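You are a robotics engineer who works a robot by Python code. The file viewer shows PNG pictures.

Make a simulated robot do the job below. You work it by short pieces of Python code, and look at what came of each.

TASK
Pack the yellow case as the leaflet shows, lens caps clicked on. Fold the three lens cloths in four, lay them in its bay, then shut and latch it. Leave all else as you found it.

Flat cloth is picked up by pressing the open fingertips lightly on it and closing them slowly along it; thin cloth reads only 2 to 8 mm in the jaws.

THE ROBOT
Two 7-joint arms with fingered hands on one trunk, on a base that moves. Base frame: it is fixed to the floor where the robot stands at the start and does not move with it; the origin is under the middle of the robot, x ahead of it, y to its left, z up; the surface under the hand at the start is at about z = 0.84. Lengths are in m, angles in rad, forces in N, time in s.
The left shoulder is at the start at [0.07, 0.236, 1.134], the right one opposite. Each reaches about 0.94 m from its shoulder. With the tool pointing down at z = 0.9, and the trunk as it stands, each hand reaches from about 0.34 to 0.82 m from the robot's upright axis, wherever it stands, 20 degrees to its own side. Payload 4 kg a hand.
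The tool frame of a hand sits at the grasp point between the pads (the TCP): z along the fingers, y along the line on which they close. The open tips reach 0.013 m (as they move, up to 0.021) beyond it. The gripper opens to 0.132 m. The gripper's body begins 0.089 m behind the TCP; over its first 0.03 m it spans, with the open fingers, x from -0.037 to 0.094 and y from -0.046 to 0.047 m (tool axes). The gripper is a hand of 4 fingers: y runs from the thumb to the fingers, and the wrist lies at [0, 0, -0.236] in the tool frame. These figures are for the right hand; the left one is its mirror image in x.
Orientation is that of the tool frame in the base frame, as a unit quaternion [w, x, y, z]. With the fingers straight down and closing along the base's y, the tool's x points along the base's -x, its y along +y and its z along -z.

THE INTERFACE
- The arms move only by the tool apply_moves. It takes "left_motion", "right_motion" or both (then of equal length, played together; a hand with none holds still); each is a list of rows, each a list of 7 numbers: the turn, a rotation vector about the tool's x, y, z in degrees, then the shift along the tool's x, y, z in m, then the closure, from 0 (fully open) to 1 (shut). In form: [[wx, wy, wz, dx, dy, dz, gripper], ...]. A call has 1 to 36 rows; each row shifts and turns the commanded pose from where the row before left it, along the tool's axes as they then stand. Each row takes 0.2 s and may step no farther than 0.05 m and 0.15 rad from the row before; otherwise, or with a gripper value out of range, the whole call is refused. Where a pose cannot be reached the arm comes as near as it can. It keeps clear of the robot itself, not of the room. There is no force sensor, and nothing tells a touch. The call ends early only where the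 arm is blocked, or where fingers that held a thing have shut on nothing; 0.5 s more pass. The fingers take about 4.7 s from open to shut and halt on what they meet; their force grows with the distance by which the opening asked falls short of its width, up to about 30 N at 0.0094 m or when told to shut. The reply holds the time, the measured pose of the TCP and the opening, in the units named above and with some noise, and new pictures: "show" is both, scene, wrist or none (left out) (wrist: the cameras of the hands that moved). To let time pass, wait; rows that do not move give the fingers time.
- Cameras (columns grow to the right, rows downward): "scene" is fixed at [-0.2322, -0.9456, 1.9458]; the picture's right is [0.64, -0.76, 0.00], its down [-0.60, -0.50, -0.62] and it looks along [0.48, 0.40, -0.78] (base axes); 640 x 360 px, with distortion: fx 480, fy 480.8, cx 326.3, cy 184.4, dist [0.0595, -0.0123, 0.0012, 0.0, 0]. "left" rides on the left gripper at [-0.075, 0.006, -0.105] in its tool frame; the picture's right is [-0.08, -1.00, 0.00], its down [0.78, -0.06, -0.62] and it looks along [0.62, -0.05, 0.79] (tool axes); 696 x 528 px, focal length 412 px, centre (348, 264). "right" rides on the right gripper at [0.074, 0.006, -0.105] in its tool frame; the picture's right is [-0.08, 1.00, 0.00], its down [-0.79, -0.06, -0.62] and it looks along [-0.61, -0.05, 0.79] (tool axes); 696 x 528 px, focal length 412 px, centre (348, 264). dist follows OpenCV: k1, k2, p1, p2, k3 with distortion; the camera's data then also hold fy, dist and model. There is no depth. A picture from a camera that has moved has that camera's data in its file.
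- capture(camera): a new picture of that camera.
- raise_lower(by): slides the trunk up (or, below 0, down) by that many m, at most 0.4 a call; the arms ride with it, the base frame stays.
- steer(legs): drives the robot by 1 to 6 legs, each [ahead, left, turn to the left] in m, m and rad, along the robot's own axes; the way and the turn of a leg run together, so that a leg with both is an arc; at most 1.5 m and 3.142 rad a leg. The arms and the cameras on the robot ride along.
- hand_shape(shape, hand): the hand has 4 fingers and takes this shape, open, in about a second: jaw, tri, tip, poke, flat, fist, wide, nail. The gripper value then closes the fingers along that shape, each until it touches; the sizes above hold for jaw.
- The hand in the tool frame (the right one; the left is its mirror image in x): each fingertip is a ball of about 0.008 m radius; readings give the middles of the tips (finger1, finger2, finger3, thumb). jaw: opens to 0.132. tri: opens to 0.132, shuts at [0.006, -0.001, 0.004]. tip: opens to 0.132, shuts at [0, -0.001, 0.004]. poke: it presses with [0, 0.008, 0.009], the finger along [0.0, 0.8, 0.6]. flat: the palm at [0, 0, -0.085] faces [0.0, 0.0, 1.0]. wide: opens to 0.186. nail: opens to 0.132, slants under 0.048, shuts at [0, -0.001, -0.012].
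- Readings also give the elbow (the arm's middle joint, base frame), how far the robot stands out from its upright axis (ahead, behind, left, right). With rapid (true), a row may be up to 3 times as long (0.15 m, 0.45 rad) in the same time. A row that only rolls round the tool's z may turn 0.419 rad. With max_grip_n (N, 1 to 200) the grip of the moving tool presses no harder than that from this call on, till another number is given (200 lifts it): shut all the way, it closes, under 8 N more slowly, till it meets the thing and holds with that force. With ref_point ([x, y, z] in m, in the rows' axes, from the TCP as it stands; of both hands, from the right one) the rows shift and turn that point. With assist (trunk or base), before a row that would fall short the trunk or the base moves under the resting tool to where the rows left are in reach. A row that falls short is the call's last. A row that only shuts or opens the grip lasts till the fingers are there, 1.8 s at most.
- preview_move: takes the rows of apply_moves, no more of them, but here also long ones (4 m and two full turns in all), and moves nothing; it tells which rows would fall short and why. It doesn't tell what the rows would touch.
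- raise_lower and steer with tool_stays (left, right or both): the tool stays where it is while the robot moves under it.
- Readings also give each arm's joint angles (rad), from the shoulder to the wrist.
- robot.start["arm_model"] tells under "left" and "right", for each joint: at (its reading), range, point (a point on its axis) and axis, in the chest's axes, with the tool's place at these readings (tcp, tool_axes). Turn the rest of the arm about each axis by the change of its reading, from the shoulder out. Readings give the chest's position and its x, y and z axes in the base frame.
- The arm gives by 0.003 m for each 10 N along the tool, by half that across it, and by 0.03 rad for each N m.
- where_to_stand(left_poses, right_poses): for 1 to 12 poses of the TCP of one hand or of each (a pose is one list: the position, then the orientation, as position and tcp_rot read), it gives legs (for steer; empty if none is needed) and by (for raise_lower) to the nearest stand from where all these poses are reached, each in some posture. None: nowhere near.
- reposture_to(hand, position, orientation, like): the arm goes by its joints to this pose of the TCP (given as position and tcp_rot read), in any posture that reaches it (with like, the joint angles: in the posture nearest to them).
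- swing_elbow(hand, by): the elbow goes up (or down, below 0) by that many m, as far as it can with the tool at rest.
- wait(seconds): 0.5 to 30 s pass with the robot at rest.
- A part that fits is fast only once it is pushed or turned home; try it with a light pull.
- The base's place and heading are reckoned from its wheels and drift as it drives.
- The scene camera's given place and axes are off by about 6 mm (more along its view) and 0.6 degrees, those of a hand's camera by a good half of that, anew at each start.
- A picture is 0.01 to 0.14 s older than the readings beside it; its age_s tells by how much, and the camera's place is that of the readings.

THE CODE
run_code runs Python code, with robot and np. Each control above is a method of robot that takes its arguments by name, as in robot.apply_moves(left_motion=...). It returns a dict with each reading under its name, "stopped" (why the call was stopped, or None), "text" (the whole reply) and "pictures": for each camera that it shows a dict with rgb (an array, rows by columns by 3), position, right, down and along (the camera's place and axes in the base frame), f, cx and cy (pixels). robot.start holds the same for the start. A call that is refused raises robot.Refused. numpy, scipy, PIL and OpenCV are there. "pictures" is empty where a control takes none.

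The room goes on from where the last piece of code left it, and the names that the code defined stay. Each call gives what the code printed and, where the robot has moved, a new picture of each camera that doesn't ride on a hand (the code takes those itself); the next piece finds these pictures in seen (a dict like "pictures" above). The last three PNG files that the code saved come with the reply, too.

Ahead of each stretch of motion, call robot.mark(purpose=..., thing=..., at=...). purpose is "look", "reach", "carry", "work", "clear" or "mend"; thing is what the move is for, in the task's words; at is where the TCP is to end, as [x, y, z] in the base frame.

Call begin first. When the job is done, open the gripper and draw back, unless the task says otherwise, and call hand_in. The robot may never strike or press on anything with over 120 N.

Request:
begin()

```text
The code runs in /workdir/runs/start0.
t: 0.0
left_position: [0.5632, -0.0296, 1.0879]
left_tcp_rot: [0.003, -0.003, 1.0, 0.001]
left_finger_gap: 0.1319
left_shape: jaw
left_fingertips: [[-0.0229, 0.0735, 0.005], [-0.0002, 0.0742, 0.0047], [0.0235, 0.0743, 0.0051], [0.0, -0.0763, 0.004]]
left_joint angles: [2.41, -0.155, -2.213, 1.131, -1.29, 1.058, -1.981]
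left_elbow: [0.311, 0.1569, 1.3741]
right_position: [0.369, -0.3929, 0.986]
right_tcp_rot: [0.004, 0.0, 1.0, -0.001]
right_finger_gap: 0.1319
right_shape: jaw
right_fingertips: [[0.0225, 0.0736, 0.0058], [0.0005, 0.0746, 0.0048], [-0.0239, 0.0735, 0.005], [0.0003, -0.0744, 0.0042]]
right_joint angles: [0.017, 2.222, 0.164, 2.267, -1.227, 0.583, 0.853]
right_elbow: [0.0969, -0.5091, 1.349]
trunk travel left (down, up): [-0.613, 0.327]
robot x, y, heading: [0.0012, -0.0016, 0.001]
stands out: [0.66, 0.29, 0.3, 0.6]
chest position: [0.0032, -0.002, 1.1336]
chest axes: [[1.0, 0.0, -0.0028], [0.0, 1.0, 0.0018], [0.0028, -0.0018, 1.0]]
at 0 s; pictures: scene
```

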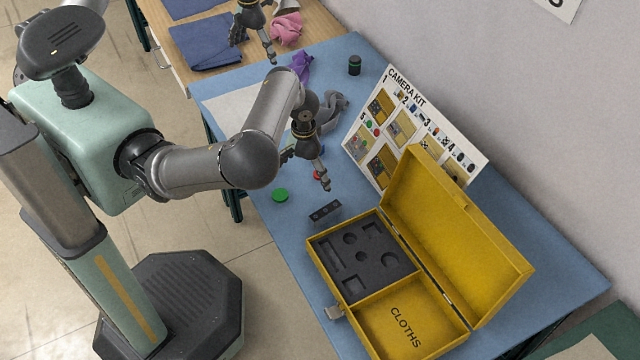

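```python
from PIL import Image
import json
print(robot.start.keys())
print(robot.start['text'])
print(json.dumps(robot.start['arm_model'],default=str))
P={}
for c in ['scene','left','right']:
    r=robot.capture(camera=c)
    P[c]=r['pictures'][c]
    print(c,{k:v for k,v in P[c].items() if k!='rgb'})
    im=Image.fromarray(P[c]['rgb'])
    if c=='scene': im=im.resize((1920,1080),Image.LANCZOS)
    else: im=im.resize((1392,1056),Image.LANCZOS)
    im.save(f'{c}.png')
```

```text
dict_keys(['stopped', 'text', 't', 'left_position', 'left_tcp_rot', 'left_finger_gap', 'left_shape', 'left_fingertips', 'left_joint angles', 'left_elbow', 'right_position', 'right_tcp_rot', 'right_finger_gap', 'right_shape', 'right_fingertips', 'right_joint angles', 'right_elbow', 'trunk travel left (down, up)', 'robot x, y, heading', 'stands out', 'chest position', 'chest axes', 'pictures', 'arm_model'])
t: 0.0
left_position: [0.5632, -0.0296, 1.0879]
left_tcp_rot: [0.003, -0.003, 1.0, 0.001]
left_finger_gap: 0.1319
left_shape: jaw
left_fingertips: [[-0.0229, 0.0735, 0.005], [-0.0002, 0.0742, 0.0047], [0.0235, 0.0743, 0.0051], [0.0, -0.0763, 0.004]]
left_joint angles: [2.41, -0.155, -2.213, 1.131, -1.29, 1.058, -1.981]
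left_elbow: [0.311, 0.1569, 1.3741]
right_position: [0.369, -0.3929, 0.986]
right_tcp_rot: [0.004, 0.0, 1.0, -0.001]
right_finger_gap: 0.1319
right_shape: jaw
right_fingertips: [[0.0225, 0.0736, 0.0058], [0.0005, 0.0746, 0.0048], [-0.0239, 0.0735, 0.005], [0.0003, -0.0744, 0.0042]]
right_joint angles: [0.017, 2.222, 0.164, 2.267, -1.227, 0.583, 0.853]
right_elbow: [0.0969, -0.5091, 1.349]
trunk travel left (down, up): [-0.613, 0.327]
robot x, y, heading: [0.0012, -0.0016, 0.001]
stands out: [0.66, 0.29, 0.3, 0.6]
chest position: [0.0032, -0.002, 1.1336]
chest axes: [[1.0, 0.0, -0.0028], [0.0, 1.0, 0.0018], [0.0028, -0.0018, 1.0]]
{"left": {"at": [2.40995, -0.15481, -2.21343, 1.13115, -1.2891, 1.05802, -1.9813], "range": [[-1.15192, 2.96706], [-0.40143, 2.56563], [-2.56563, 2.56563], [0.03491, 2.51327], [-1.46608, 1.46608], [-2.00713, 2.00713], [-3.00197, 3.00197]], "point": [[0.0668, 0.1643, 0.0002], [0.0668, 0.2376, 0.0], [0.1354, 0.2217, 0.0769], [0.3068, 0.1596, 0.2408], [0.4916, -0.0531, 0.232], [0.5546, -0.0256, 0.1941], [0.5551, -0.0256, 0.1391]], "axis": [[0.0, -1.0, 0.0018], [-0.746, 0.0012, 0.666], [-0.658, 0.1528, -0.7373], [0.6587, 0.5913, -0.4653], [-0.4402, -0.1987, -0.8757], [-0.4031, 0.9151, -0.005], [-0.01, 0.0011, 0.9999]], "slides": [false, false, false, false, false, false, false], "tcp": [0.557, -0.0258, -0.0422], "tool_axes": [[-0.9999, -0.0044, -0.01], [-0.0044, 1.0, -0.0011], [0.01, -0.0011, -0.9999]]}, "right": {"at": [0.01728, 2.22163, 0.16458, 2.26701, -1.22697, 0.58277, 0.85259], "range": [[-1.15192, 2.96706], [-0.40143, 2.56563], [-2.56563, 2.56563], [0.03491, 2.51327], [-1.46608, 1.46608], [-2.00713, 2.00713], [-3.00197, 3.00197]], "point": [[0.0668, -0.1602, 0.0008], [0.0668, -0.2334, 0.0009], [0.0655, -0.3162, 0.0642], [0.0934, -0.5063, 0.2165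], [0.3266, -0.3593, 0.1573], [0.3601, -0.388, 0.0924], [0.3608, -0.3883, 0.0374]], "axis": [[0.0, -1.0, 0.0018], [-0.9998, 0.0, -0.0201], [-0.0122, -0.7944, 0.6072], [-0.1797, 0.5991, 0.7802], [0.6214, -0.5457, 0.5622], [0.6574, 0.7535, 0.0048], [0.0139, -0.0058, -0.9999]], "slides": [false, false, false, false, false, false, false], "tcp": [0.3633, -0.3894, -0.1439], "tool_axes": [[-0.9999, -0.0008, -0.0139], [-0.0007, 1.0, -0.0058], [0.0139, -0.0058, -0.9999]]}}
scene {'position': array([-0.2322, -0.9456,  1.9458]), 'right': array([ 0.6445, -0.7646,  0.    ]), 'down': array([-0.5988, -0.5048, -0.6218]), 'along': array([ 0.4754,  0.4008, -0.7832]), 'f': 480.0, 'cx': 326.3, 'cy': 184.4, 'fy': 480.8, 'dist': array([ 0.0595, -0.0123,  0.0012,  0.    ,  0.    ]), 'model': 'radial', 'age_s': 0.049}
left {'position': array([ 0.6369, -0.0233,  1.1928]), 'right': array([ 0.0805, -0.9967, -0.0017]), 'down': array([-0.7867, -0.0646,  0.6139]), 'along': array([-0.612 , -0.0481, -0.7894]), 'f': 412.3, 'cx': 348.0, 'cy': 264.0, 'age_s': 0.035}
right {'position': array([ 0.2929, -0.3874,  1.0899]), 'right': array([ 0.0779,  0.997 , -0.0021]), 'down': array([ 0.7805, -0.0597,  0.6222]), 'along': array([ 0.6203, -0.0502, -0.7828]), 'f': 412.3, 'cx': 348.0, 'cy': 264.0, 'age_s': 0.038}
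at 0 s; pictures: scene.png, left.png, right.png
```

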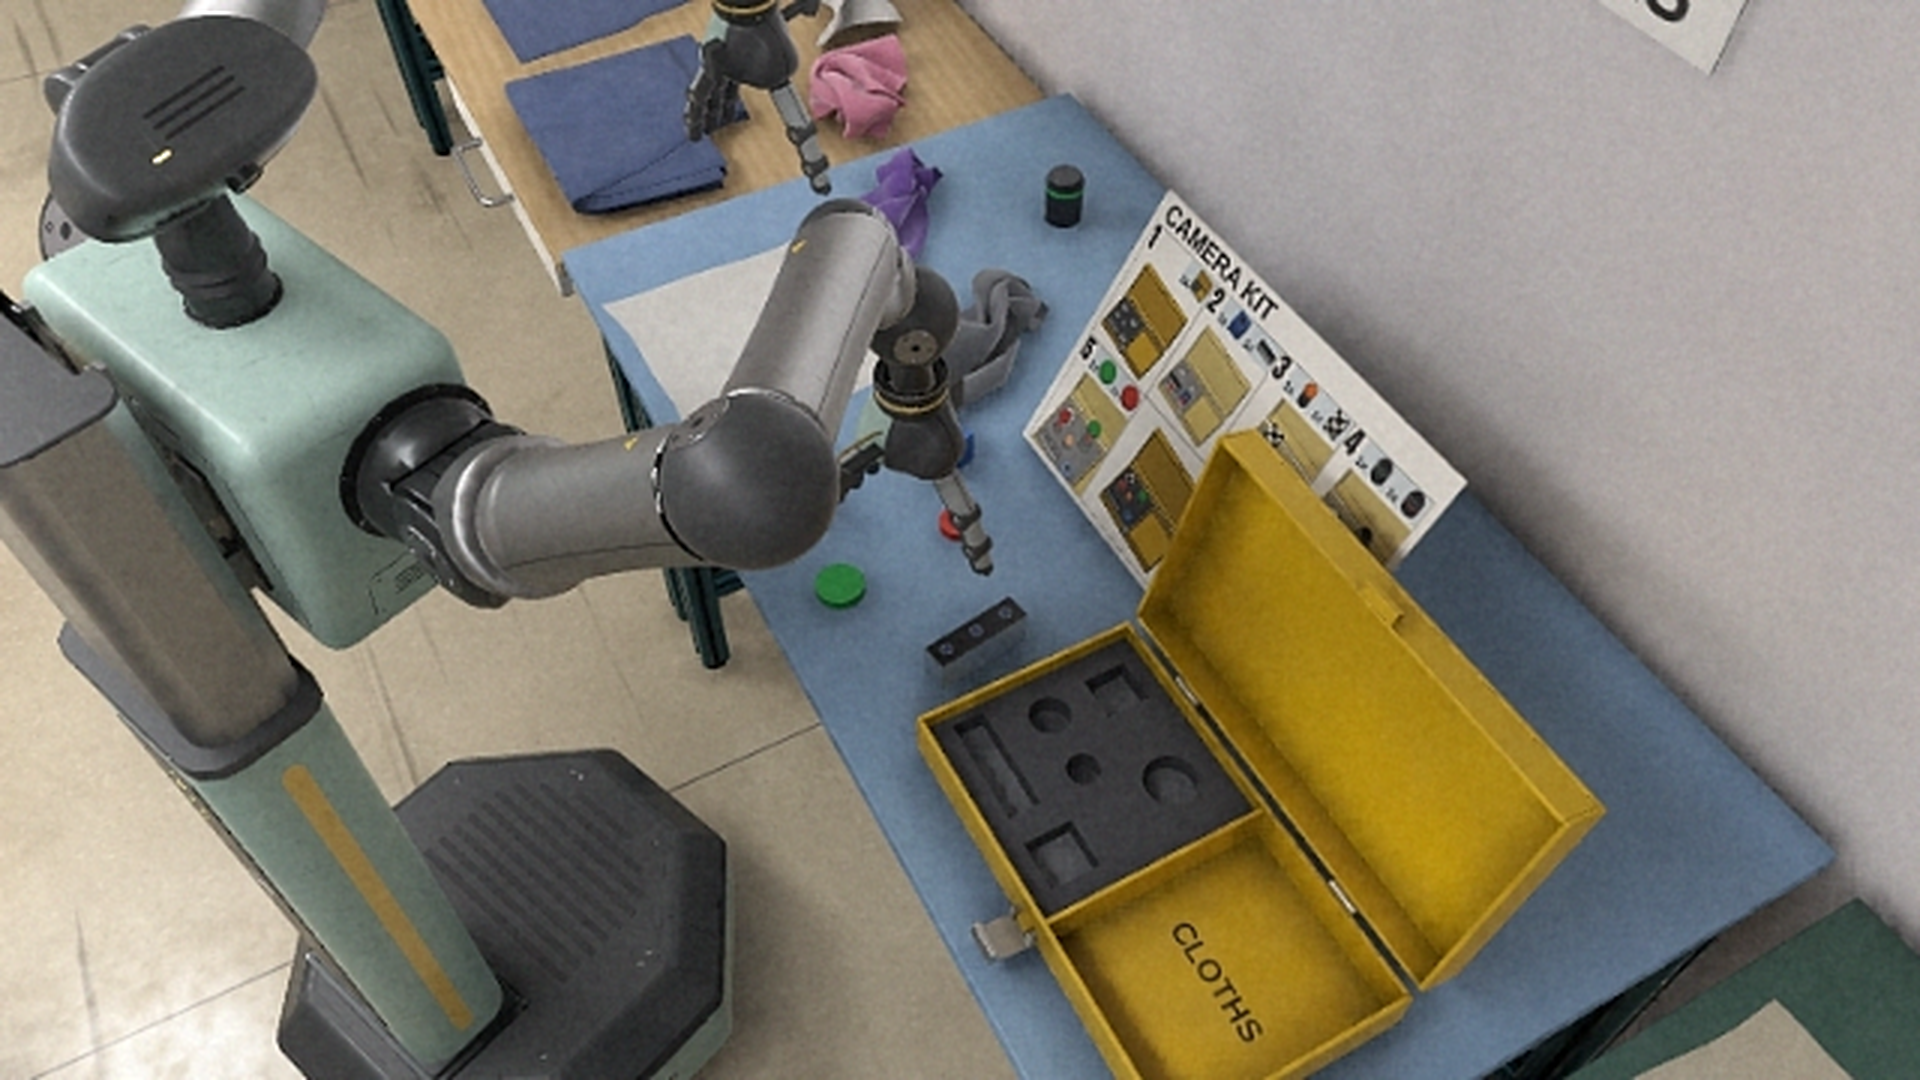

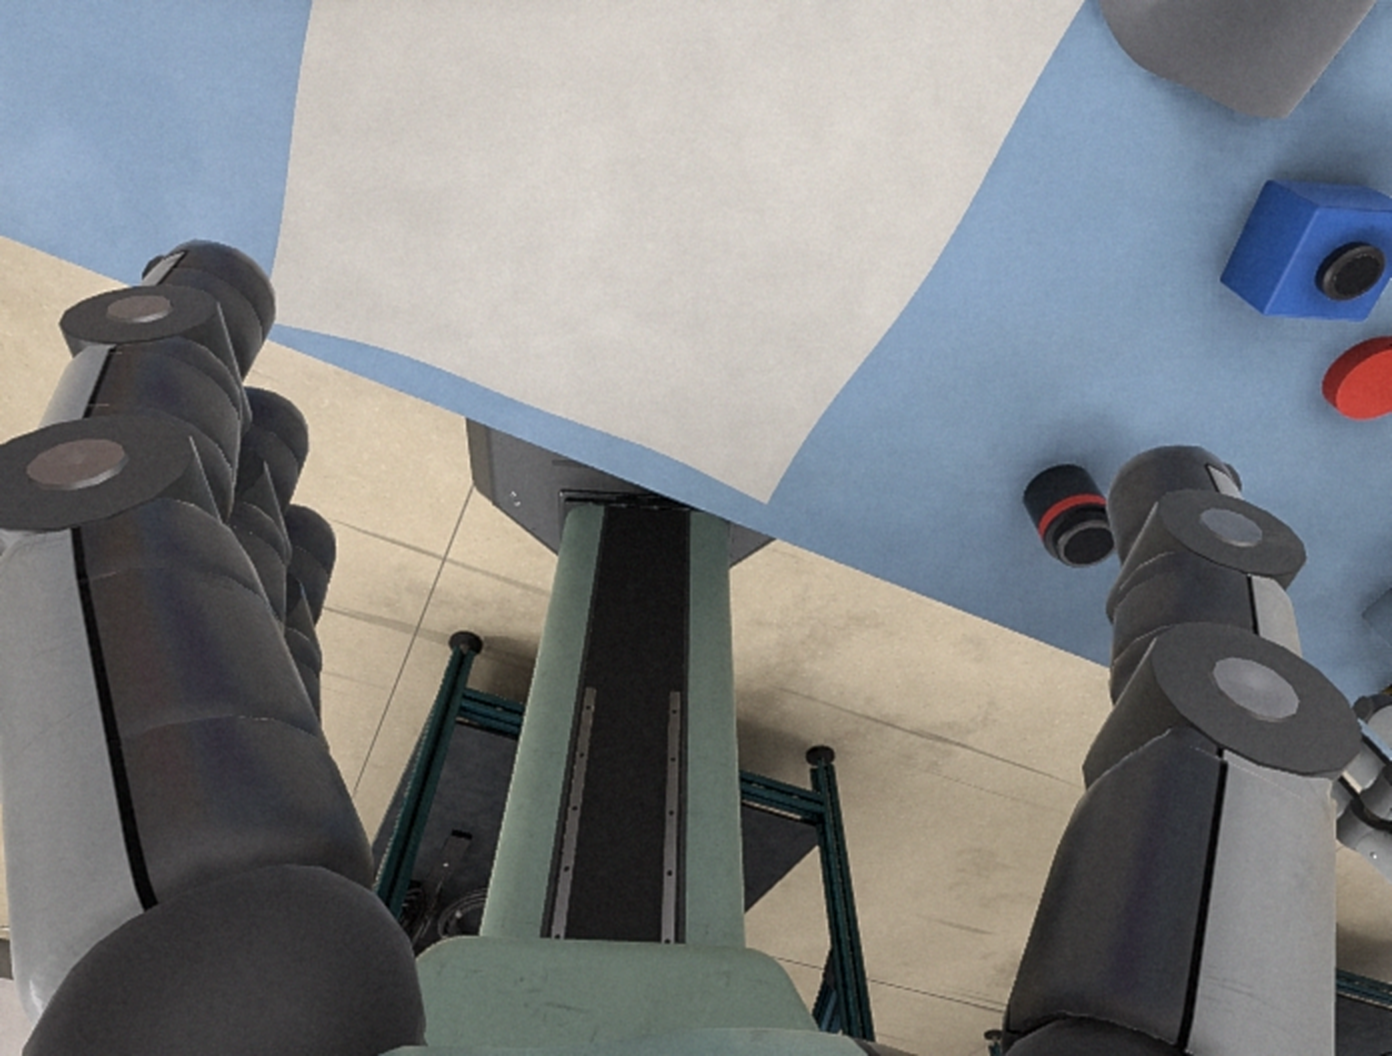

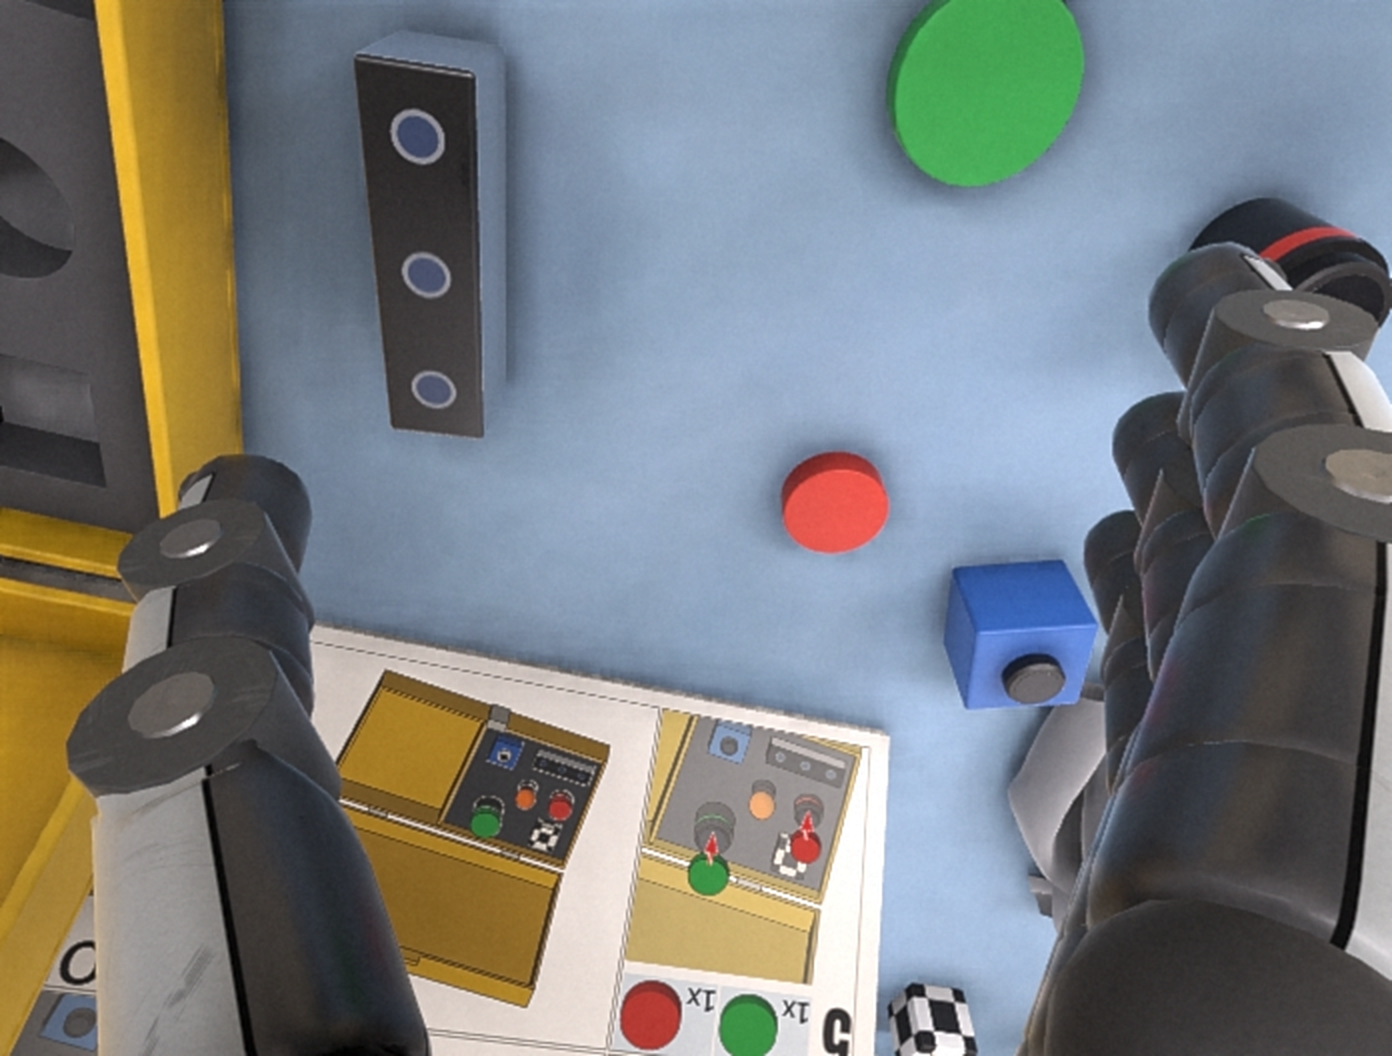

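```python
import cv2
from scipy.spatial.transform import Rotation as Rot
def cap(c,n=1):
    ps=[robot.capture(camera=c)['pictures'][c] for i in range(n)]
    p=dict(ps[0]); p['rgb']=np.mean([q['rgb'].astype(float) for q in ps],0).round().astype(np.uint8)
    for k in ['position','right','down','along']: p[k]=np.mean([q[k] for q in ps],0)
    return p
def crop(p,x0,y0,x1,y1,s,name,rot=0,grid=0):
    a=p['rgb'] if isinstance(p,dict) else p
    im=Image.fromarray(a[y0:y1,x0:x1]).resize((int((x1-x0)*s),int((y1-y0)*s)),Image.BICUBIC)
    if grid:
        from PIL import ImageDraw
        d=ImageDraw.Draw(im)
        for x in range((x0//grid+1)*grid,x1,grid):
            d.line([((x-x0+.5)*s,0),((x-x0+.5)*s,8)],fill=(255,0,0)); d.text(((x-x0+.5)*s+2,8),str(x),fill=(255,0,0))
        for y in range((y0//grid+1)*grid,y1,grid):
            d.line([(0,(y-y0+.5)*s),(8,(y-y0+.5)*s)],fill=(255,0,0)); d.text((10,(y-y0+.5)*s-4),str(y),fill=(255,0,0))
    if rot: im=im.rotate(rot,expand=True)
    im.save(name)
S0=cap('scene',12); R0=cap('right',6); L0=cap('left',6)
crop(S0,330,55,500,205,8,'a.png')
crop(R0,100,300,560,528,3,'b.png',rot=180)
crop(S0,160,0,400,220,6,'c.png',grid=20)
```

```text
at 0 s; pictures: a.png, b.png, c.png
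```

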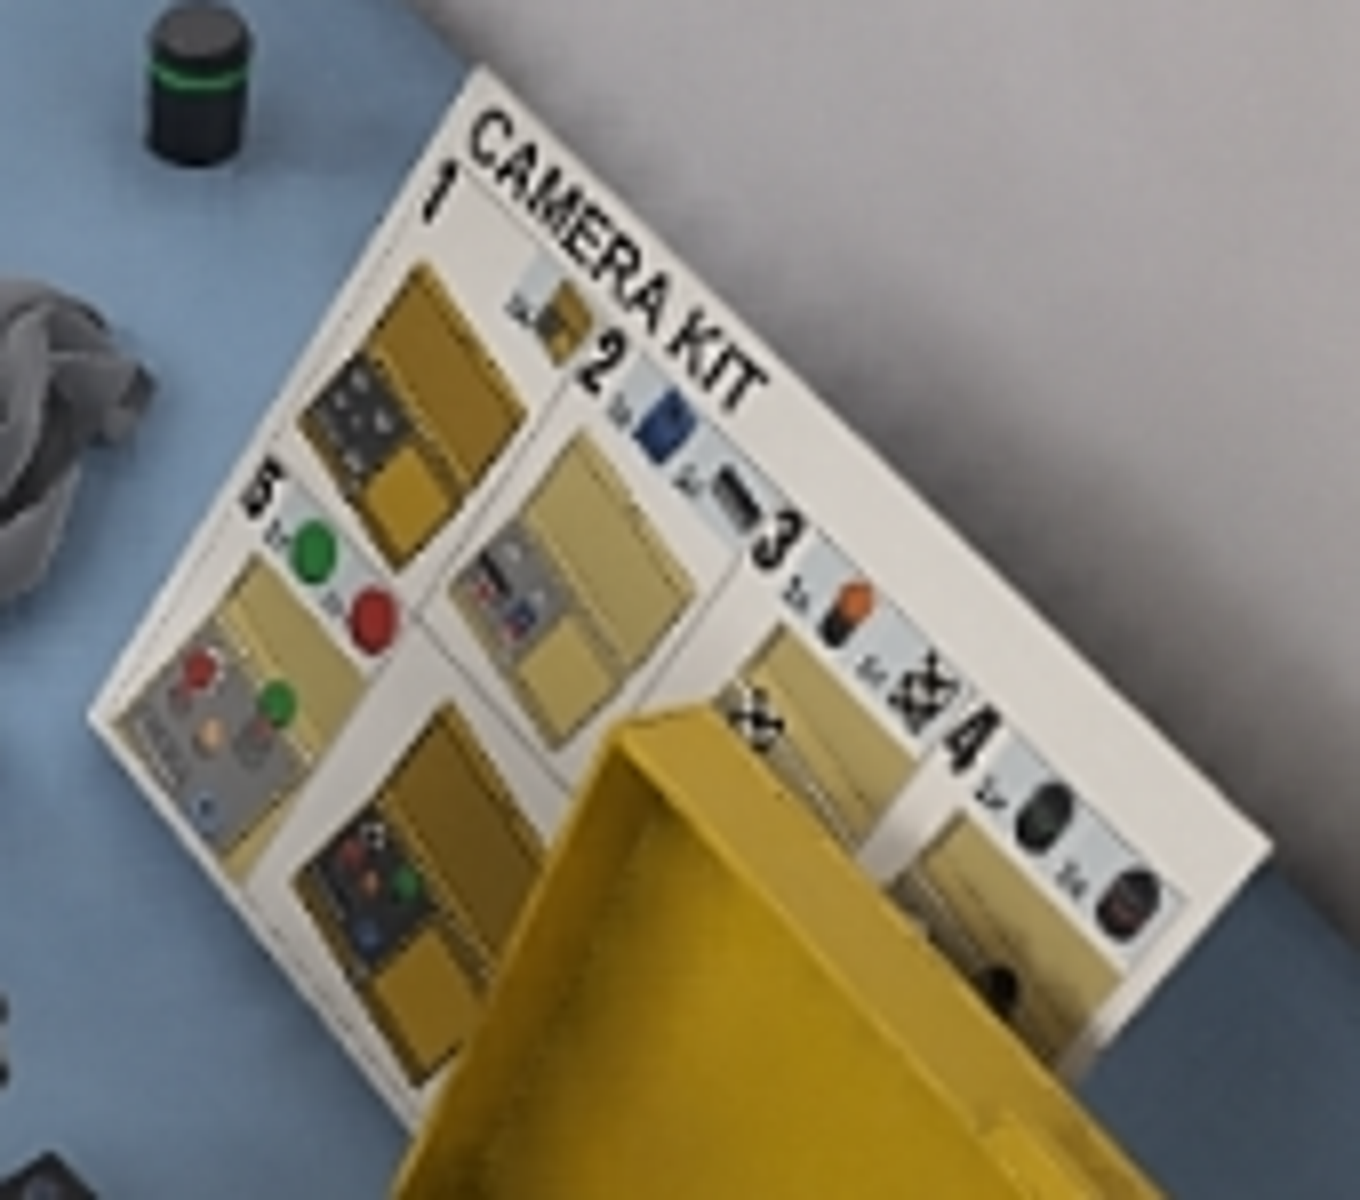

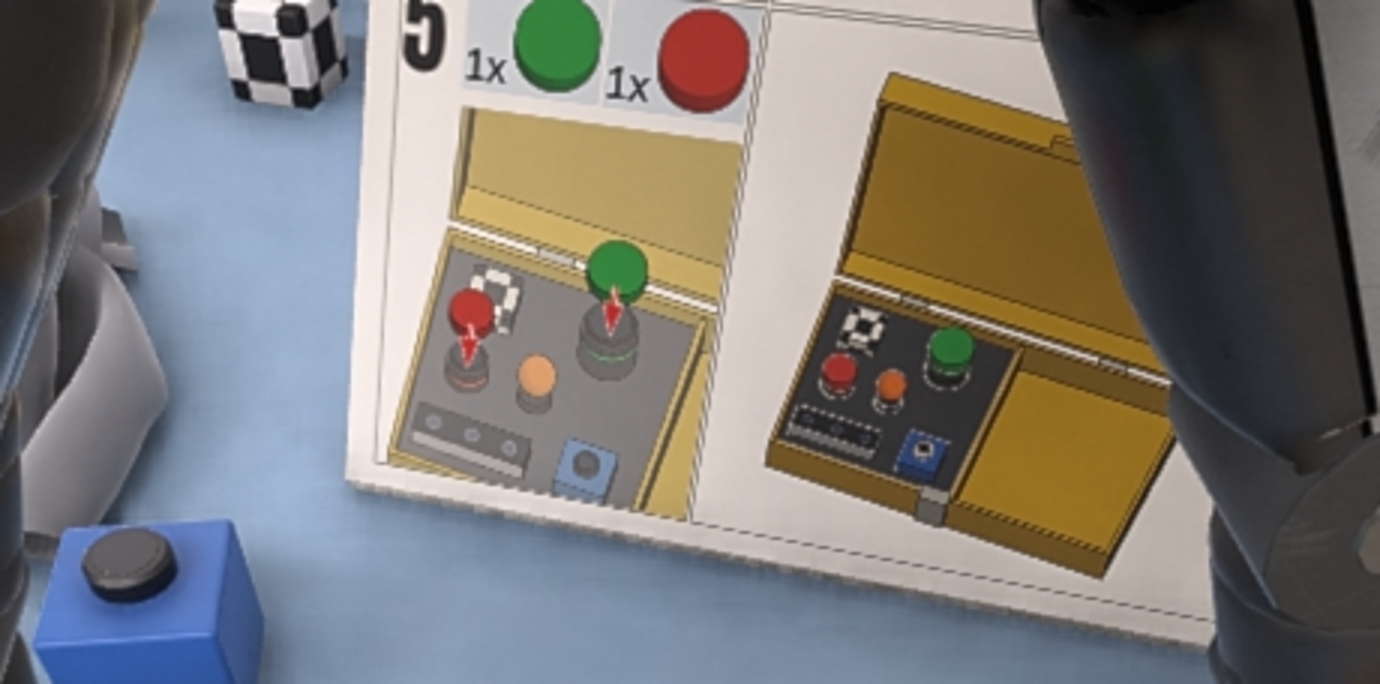

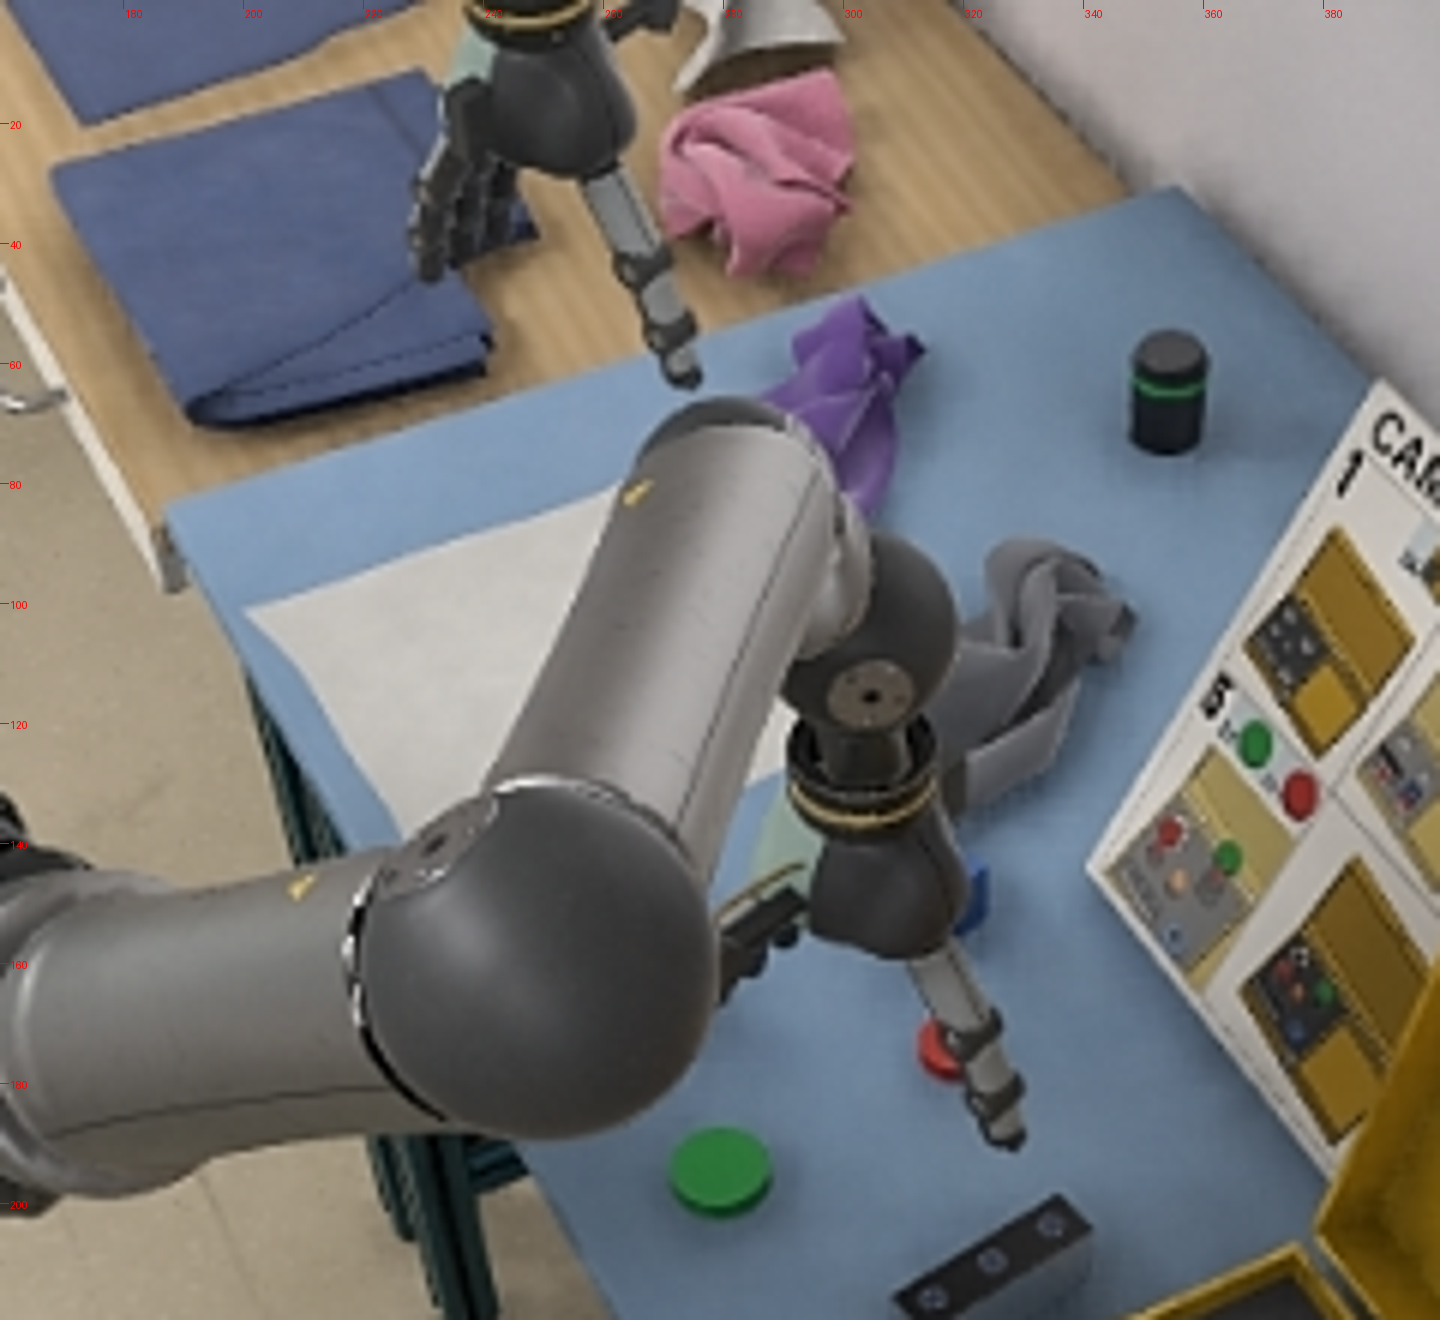

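```python
from PIL import ImageDraw
def proj(p,X):
    X=np.asarray(X,float); d=X-p['position']
    x=d@p['right']; y=d@p['down']; z=d@p['along']
    x=x/z; y=y/z
    if 'dist' in p:
        k1,k2,p1,p2,k3=p['dist']; r2=x*x+y*y; f=1+k1*r2+k2*r2*r2+k3*r2**3
        x,y=x*f+2*p1*x*y+p2*(r2+2*x*x), y*f+p1*(r2+2*y*y)+2*p2*x*y
    u=p['f']*x+p['cx']; v=p.get('fy',p['f'])*y+p['cy']
    u=np.where(z>0,u,-1e4)
    return np.stack([u,v],-1)
def ray(p,u,v):
    x=(u-p['cx'])/p['f']; y=(v-p['cy'])/p.get('fy',p['f'])
    if 'dist' in p:
        x,y=cv2.undistortPoints(np.array([[[x,y]]],float),np.eye(3),np.array(p['dist'],float))[0,0]
    d=p['right']*x+p['down']*y+p['along']
    return d/np.linalg.norm(d)
def bp(p,u,v,z):
    d=ray(p,u,v); t=(z-p['position'][2])/d[2]
    return p['position']+t*d
def tri(*obs):
    A=np.zeros((3,3)); b=np.zeros(3)
    for p,u,v in obs:
        d=ray(p,u,v); M=np.eye(3)-np.outer(d,d); A+=M; b+=M@p['position']
    X=np.linalg.solve(A,b)
    return X,[float(np.linalg.norm(np.cross(X-p['position'],ray(p,u,v)))) for p,u,v in obs]
def ortho(p,x0,x1,y0,y1,z,name=None,res=0.001,grid=0.05,marks=[]):
    # up = +x, left = +y
    xs=np.arange(x1,x0,-res); ys=np.arange(y1,y0,-res)
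    X,Y=np.meshgrid(xs,ys,indexing='ij')
    uv=proj(p,np.stack([X,Y,np.full_like(X,z)],-1)).astype(np.float32)
    a=cv2.remap(p['rgb'],uv[...,0],uv[...,1],cv2.INTER_CUBIC)
    if name:
        im=Image.fromarray(a); d=ImageDraw.Draw(im,'RGBA')
        if grid:
            for x in np.arange(np.ceil(x0/grid)*grid,x1,grid):
                r=(x1-x)/res; d.line([(0,r),(im.width,r)],fill=(255,255,0,70)); d.text((2,r-11),f'{x:.2f}',fill=(255,0,0,255))
            for y in np.arange(np.ceil(y0/grid)*grid,y1,grid):
                c=(y1-y)/res; d.line([(c,0),(c,im.height)],fill=(255,255,0,70)); d.text((c+2,2),f'{y:.2f}',fill=(255,0,0,255))
        for m in marks:
            r=(x1-m[0])/res; c=(y1-m[1])/res
            d.line([(c-6,r),(c+6,r)],fill=(255,0,255,255)); d.line([(c,r-6),(c,r+6)],fill=(255,0,255,255))
        im.save(name)
    return a
np.set_printoptions(precision=4,suppress=True,linewidth=160)
ortho(S0,0.05,1.15,-1.2,0.45,0.84,'a.png',res=0.001)
ortho(L0,0.2,0.8,-0.5,0.3,0.84,'b.png',res=0.0007)
ortho(R0,0.25,0.85,-0.7,-0.1,0.84,'c.png',res=0.0006)
```

```text
at 0 s; pictures: a.png, b.png, c.png
```

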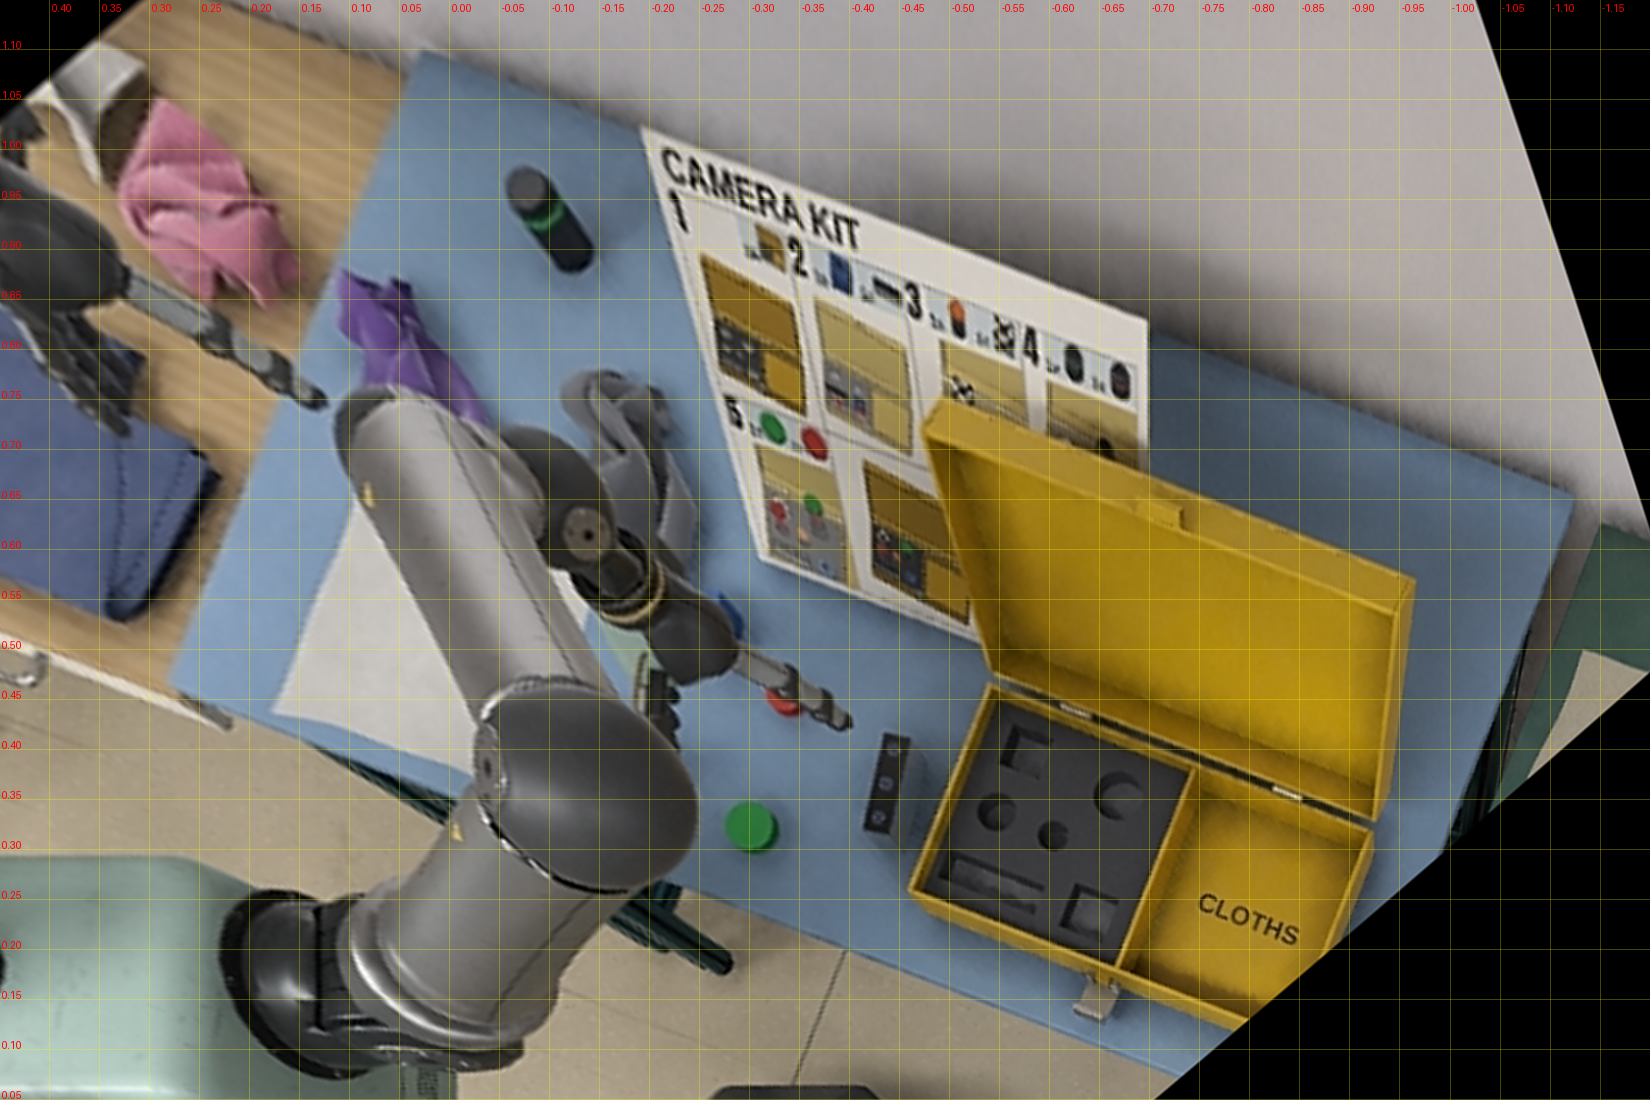

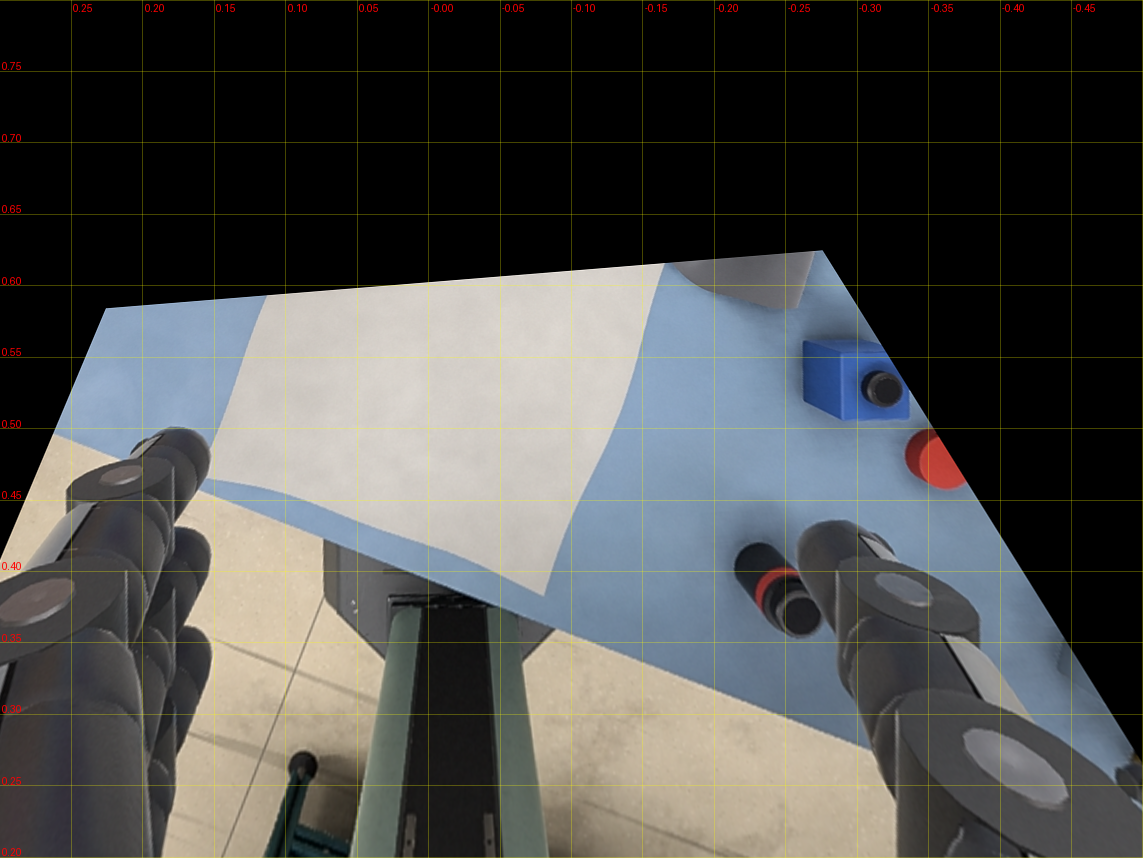

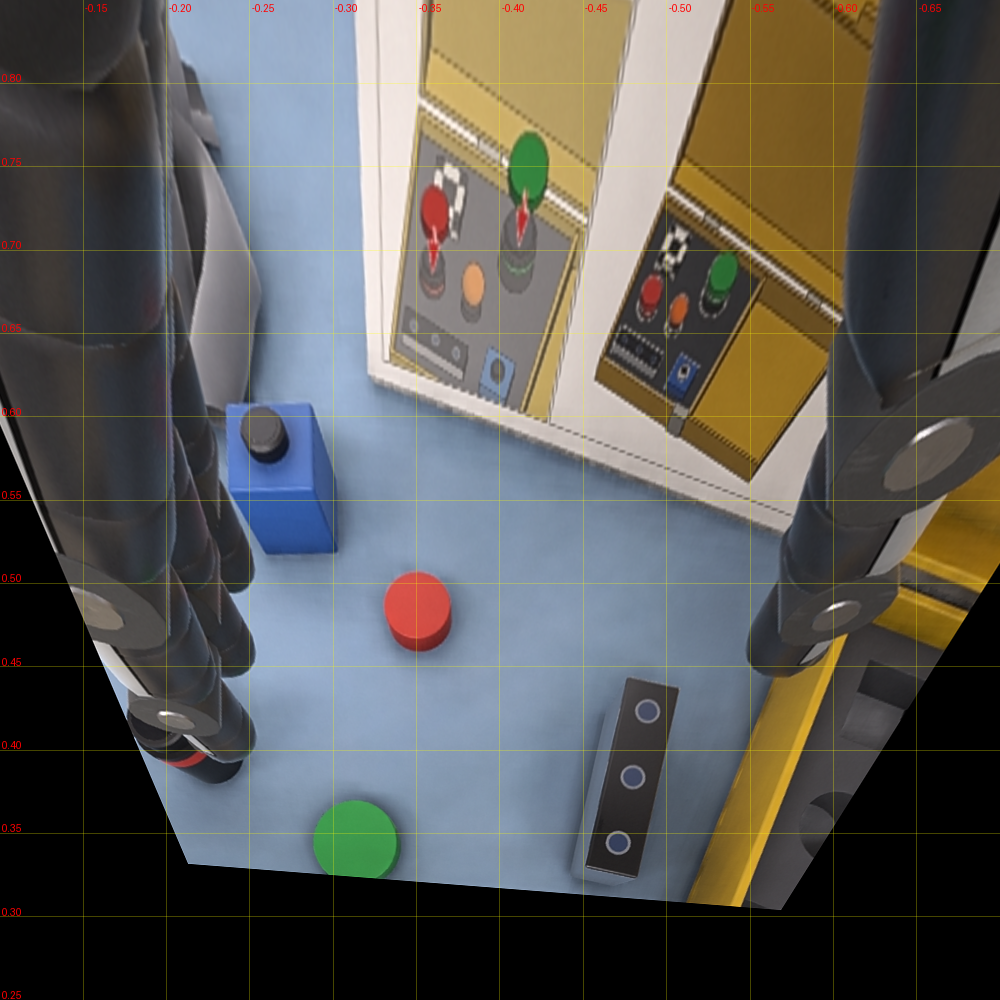

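```python
crop(L0,490,70,696,300,5,'a.png',grid=20)
crop(R0,370,200,600,380,5,'b.png',grid=20)
crop(S0,290,190,480,360,7,'c.png',grid=10)
```

```text
at 0 s; pictures: a.png, b.png, c.png
```

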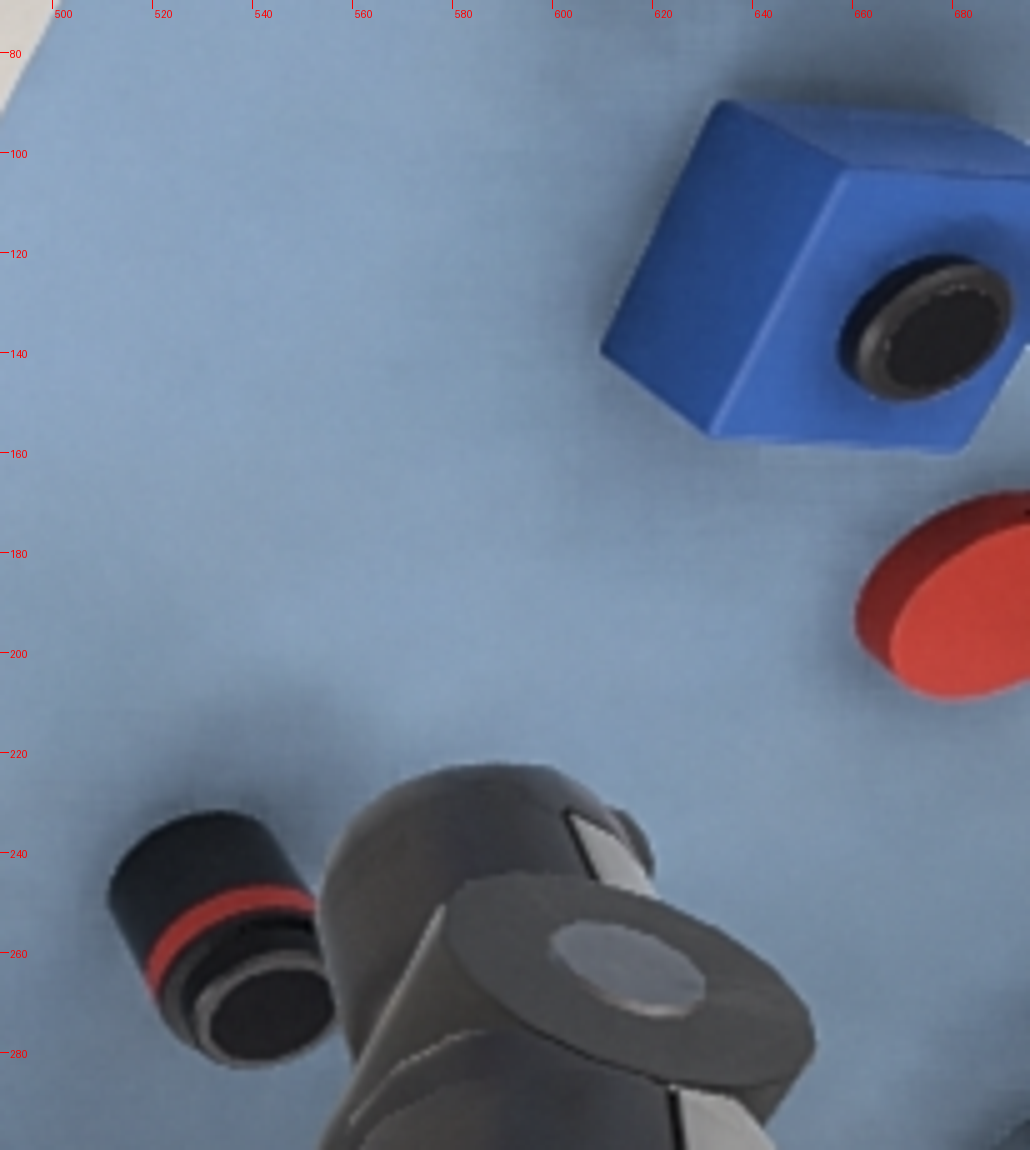

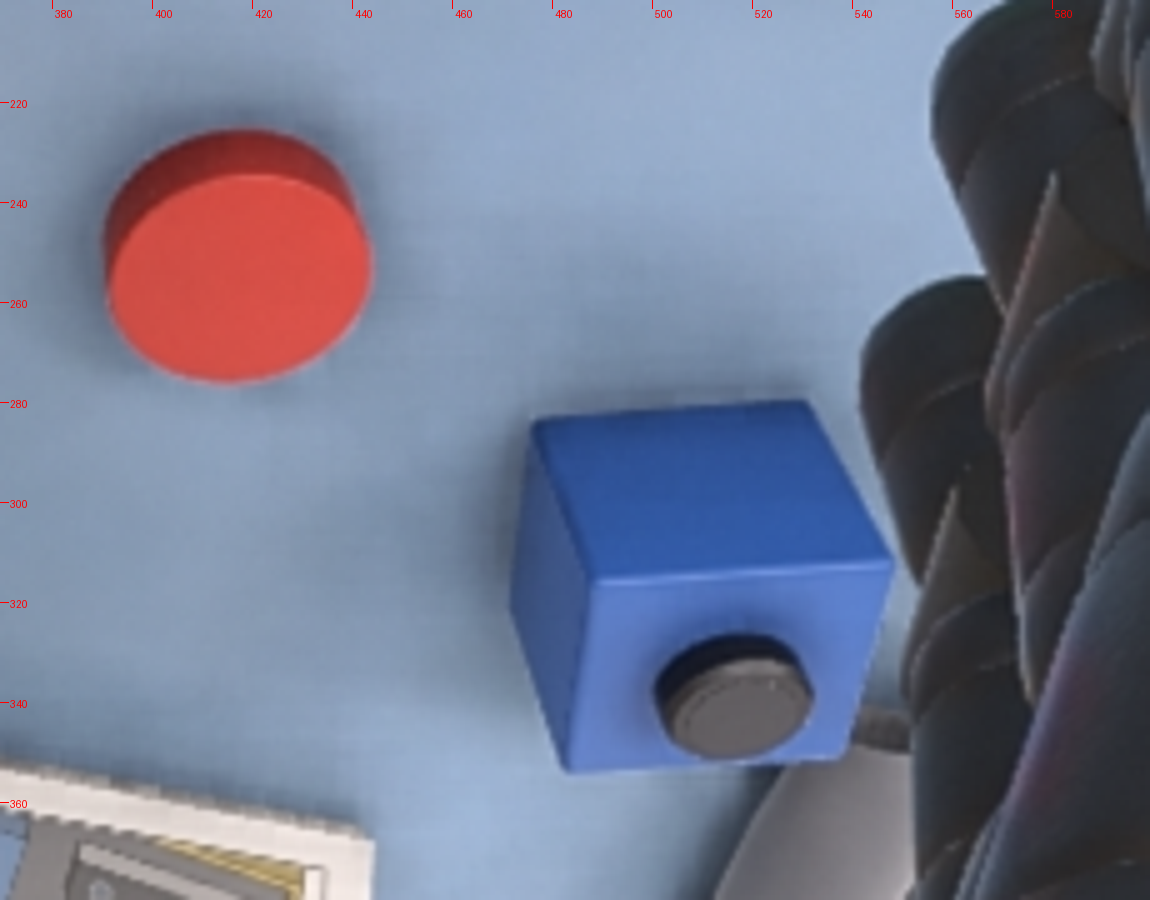

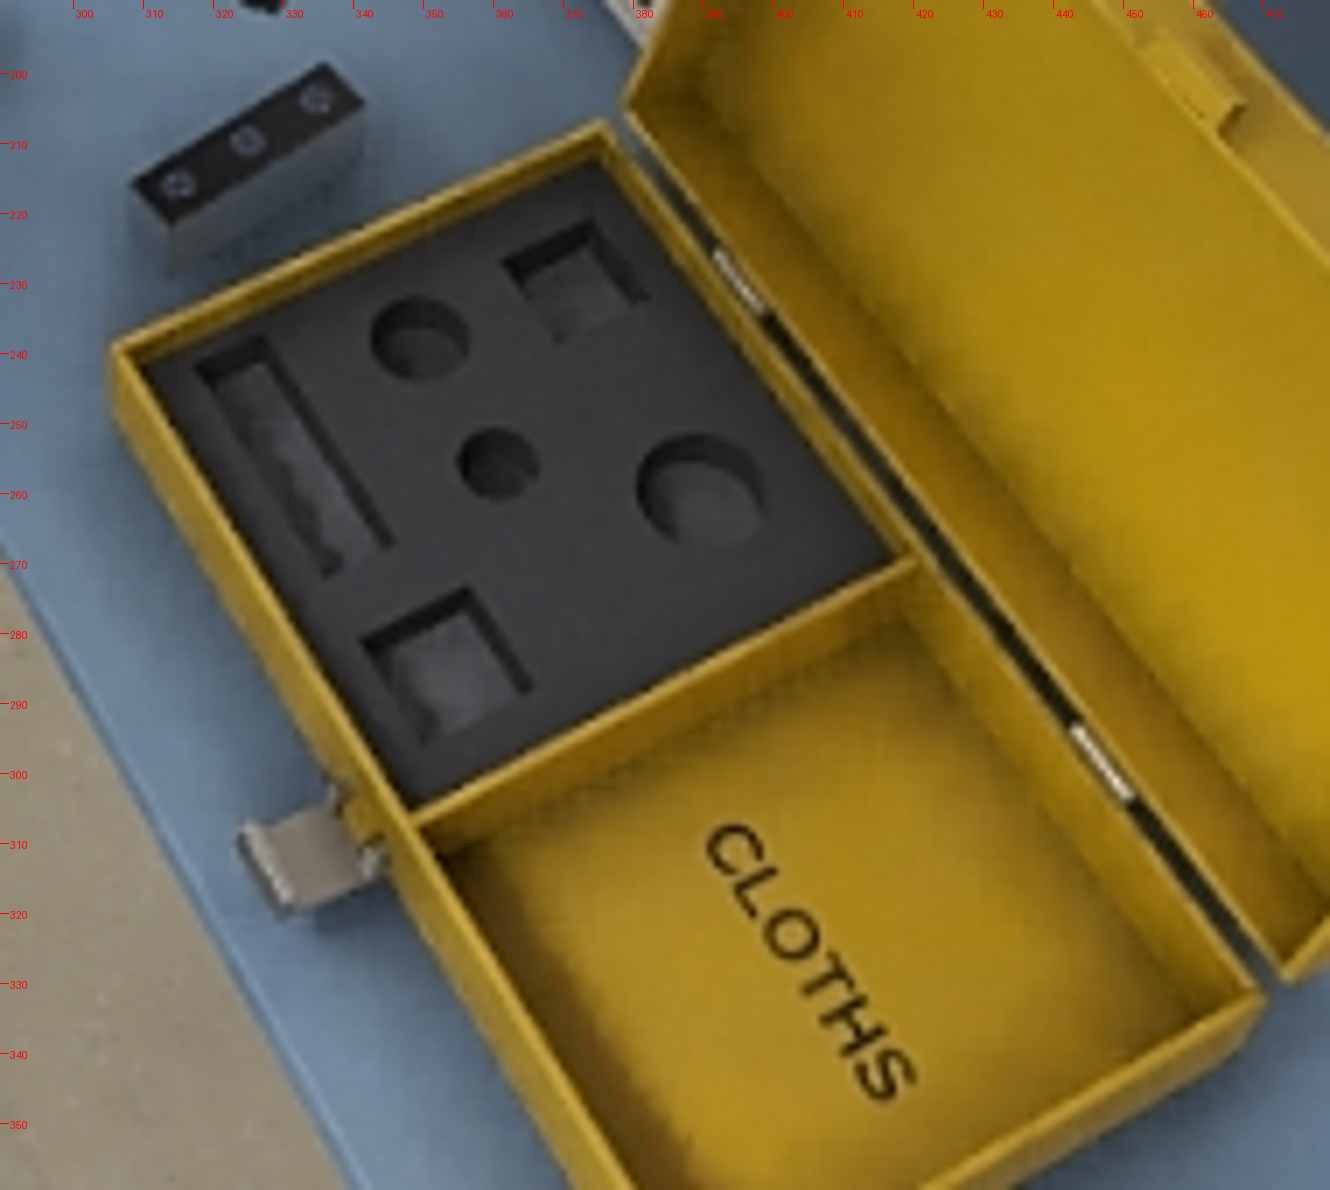

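```python
def px(x0,y0,s): return lambda X,Y:(x0+X/s-.5,y0+Y/s-.5)
l=px(490,70,5); r=px(370,200,5); s=px(290,190,7)
print(tri((L0,*l(600,352)),(R0,*r(807,400))))
print(tri((L0,*l(708,436)),(R0,*r(893,563))))
print(tri((L0,*l(963,453)),(R0,*r(594,583))))
print(tri((L0,*l(846,167)),(R0,*r(845,757))))
print(tri((L0,*l(936,335)),(R0,*r(739,708))))
crop(R0,150,0,290,240,5,'a.png',grid=20)
crop(S0,190,70,370,230,8,'b.png',grid=10)
crop(R0,0,0,200,330,4,'c.png',grid=20)
```

```text
(array([ 0.5188, -0.2605,  0.8405]), [0.0016979747308048466, 0.0016979747308049256])
(array([ 0.519 , -0.2602,  0.8766]), [0.0014222962560324957, 0.0014222962560324092])
(array([ 0.5197, -0.3028,  0.8766]), [0.0012114026514330727, 0.001211402651433075])
(array([ 0.5615, -0.2586,  0.8776]), [0.0014484808456392013, 0.0014484808456390666])
(array([ 0.5404, -0.2808,  0.8842]), [0.0013687543580221781, 0.0013687543580221285])
at 0 s; pictures: a.png, b.png, c.png
```

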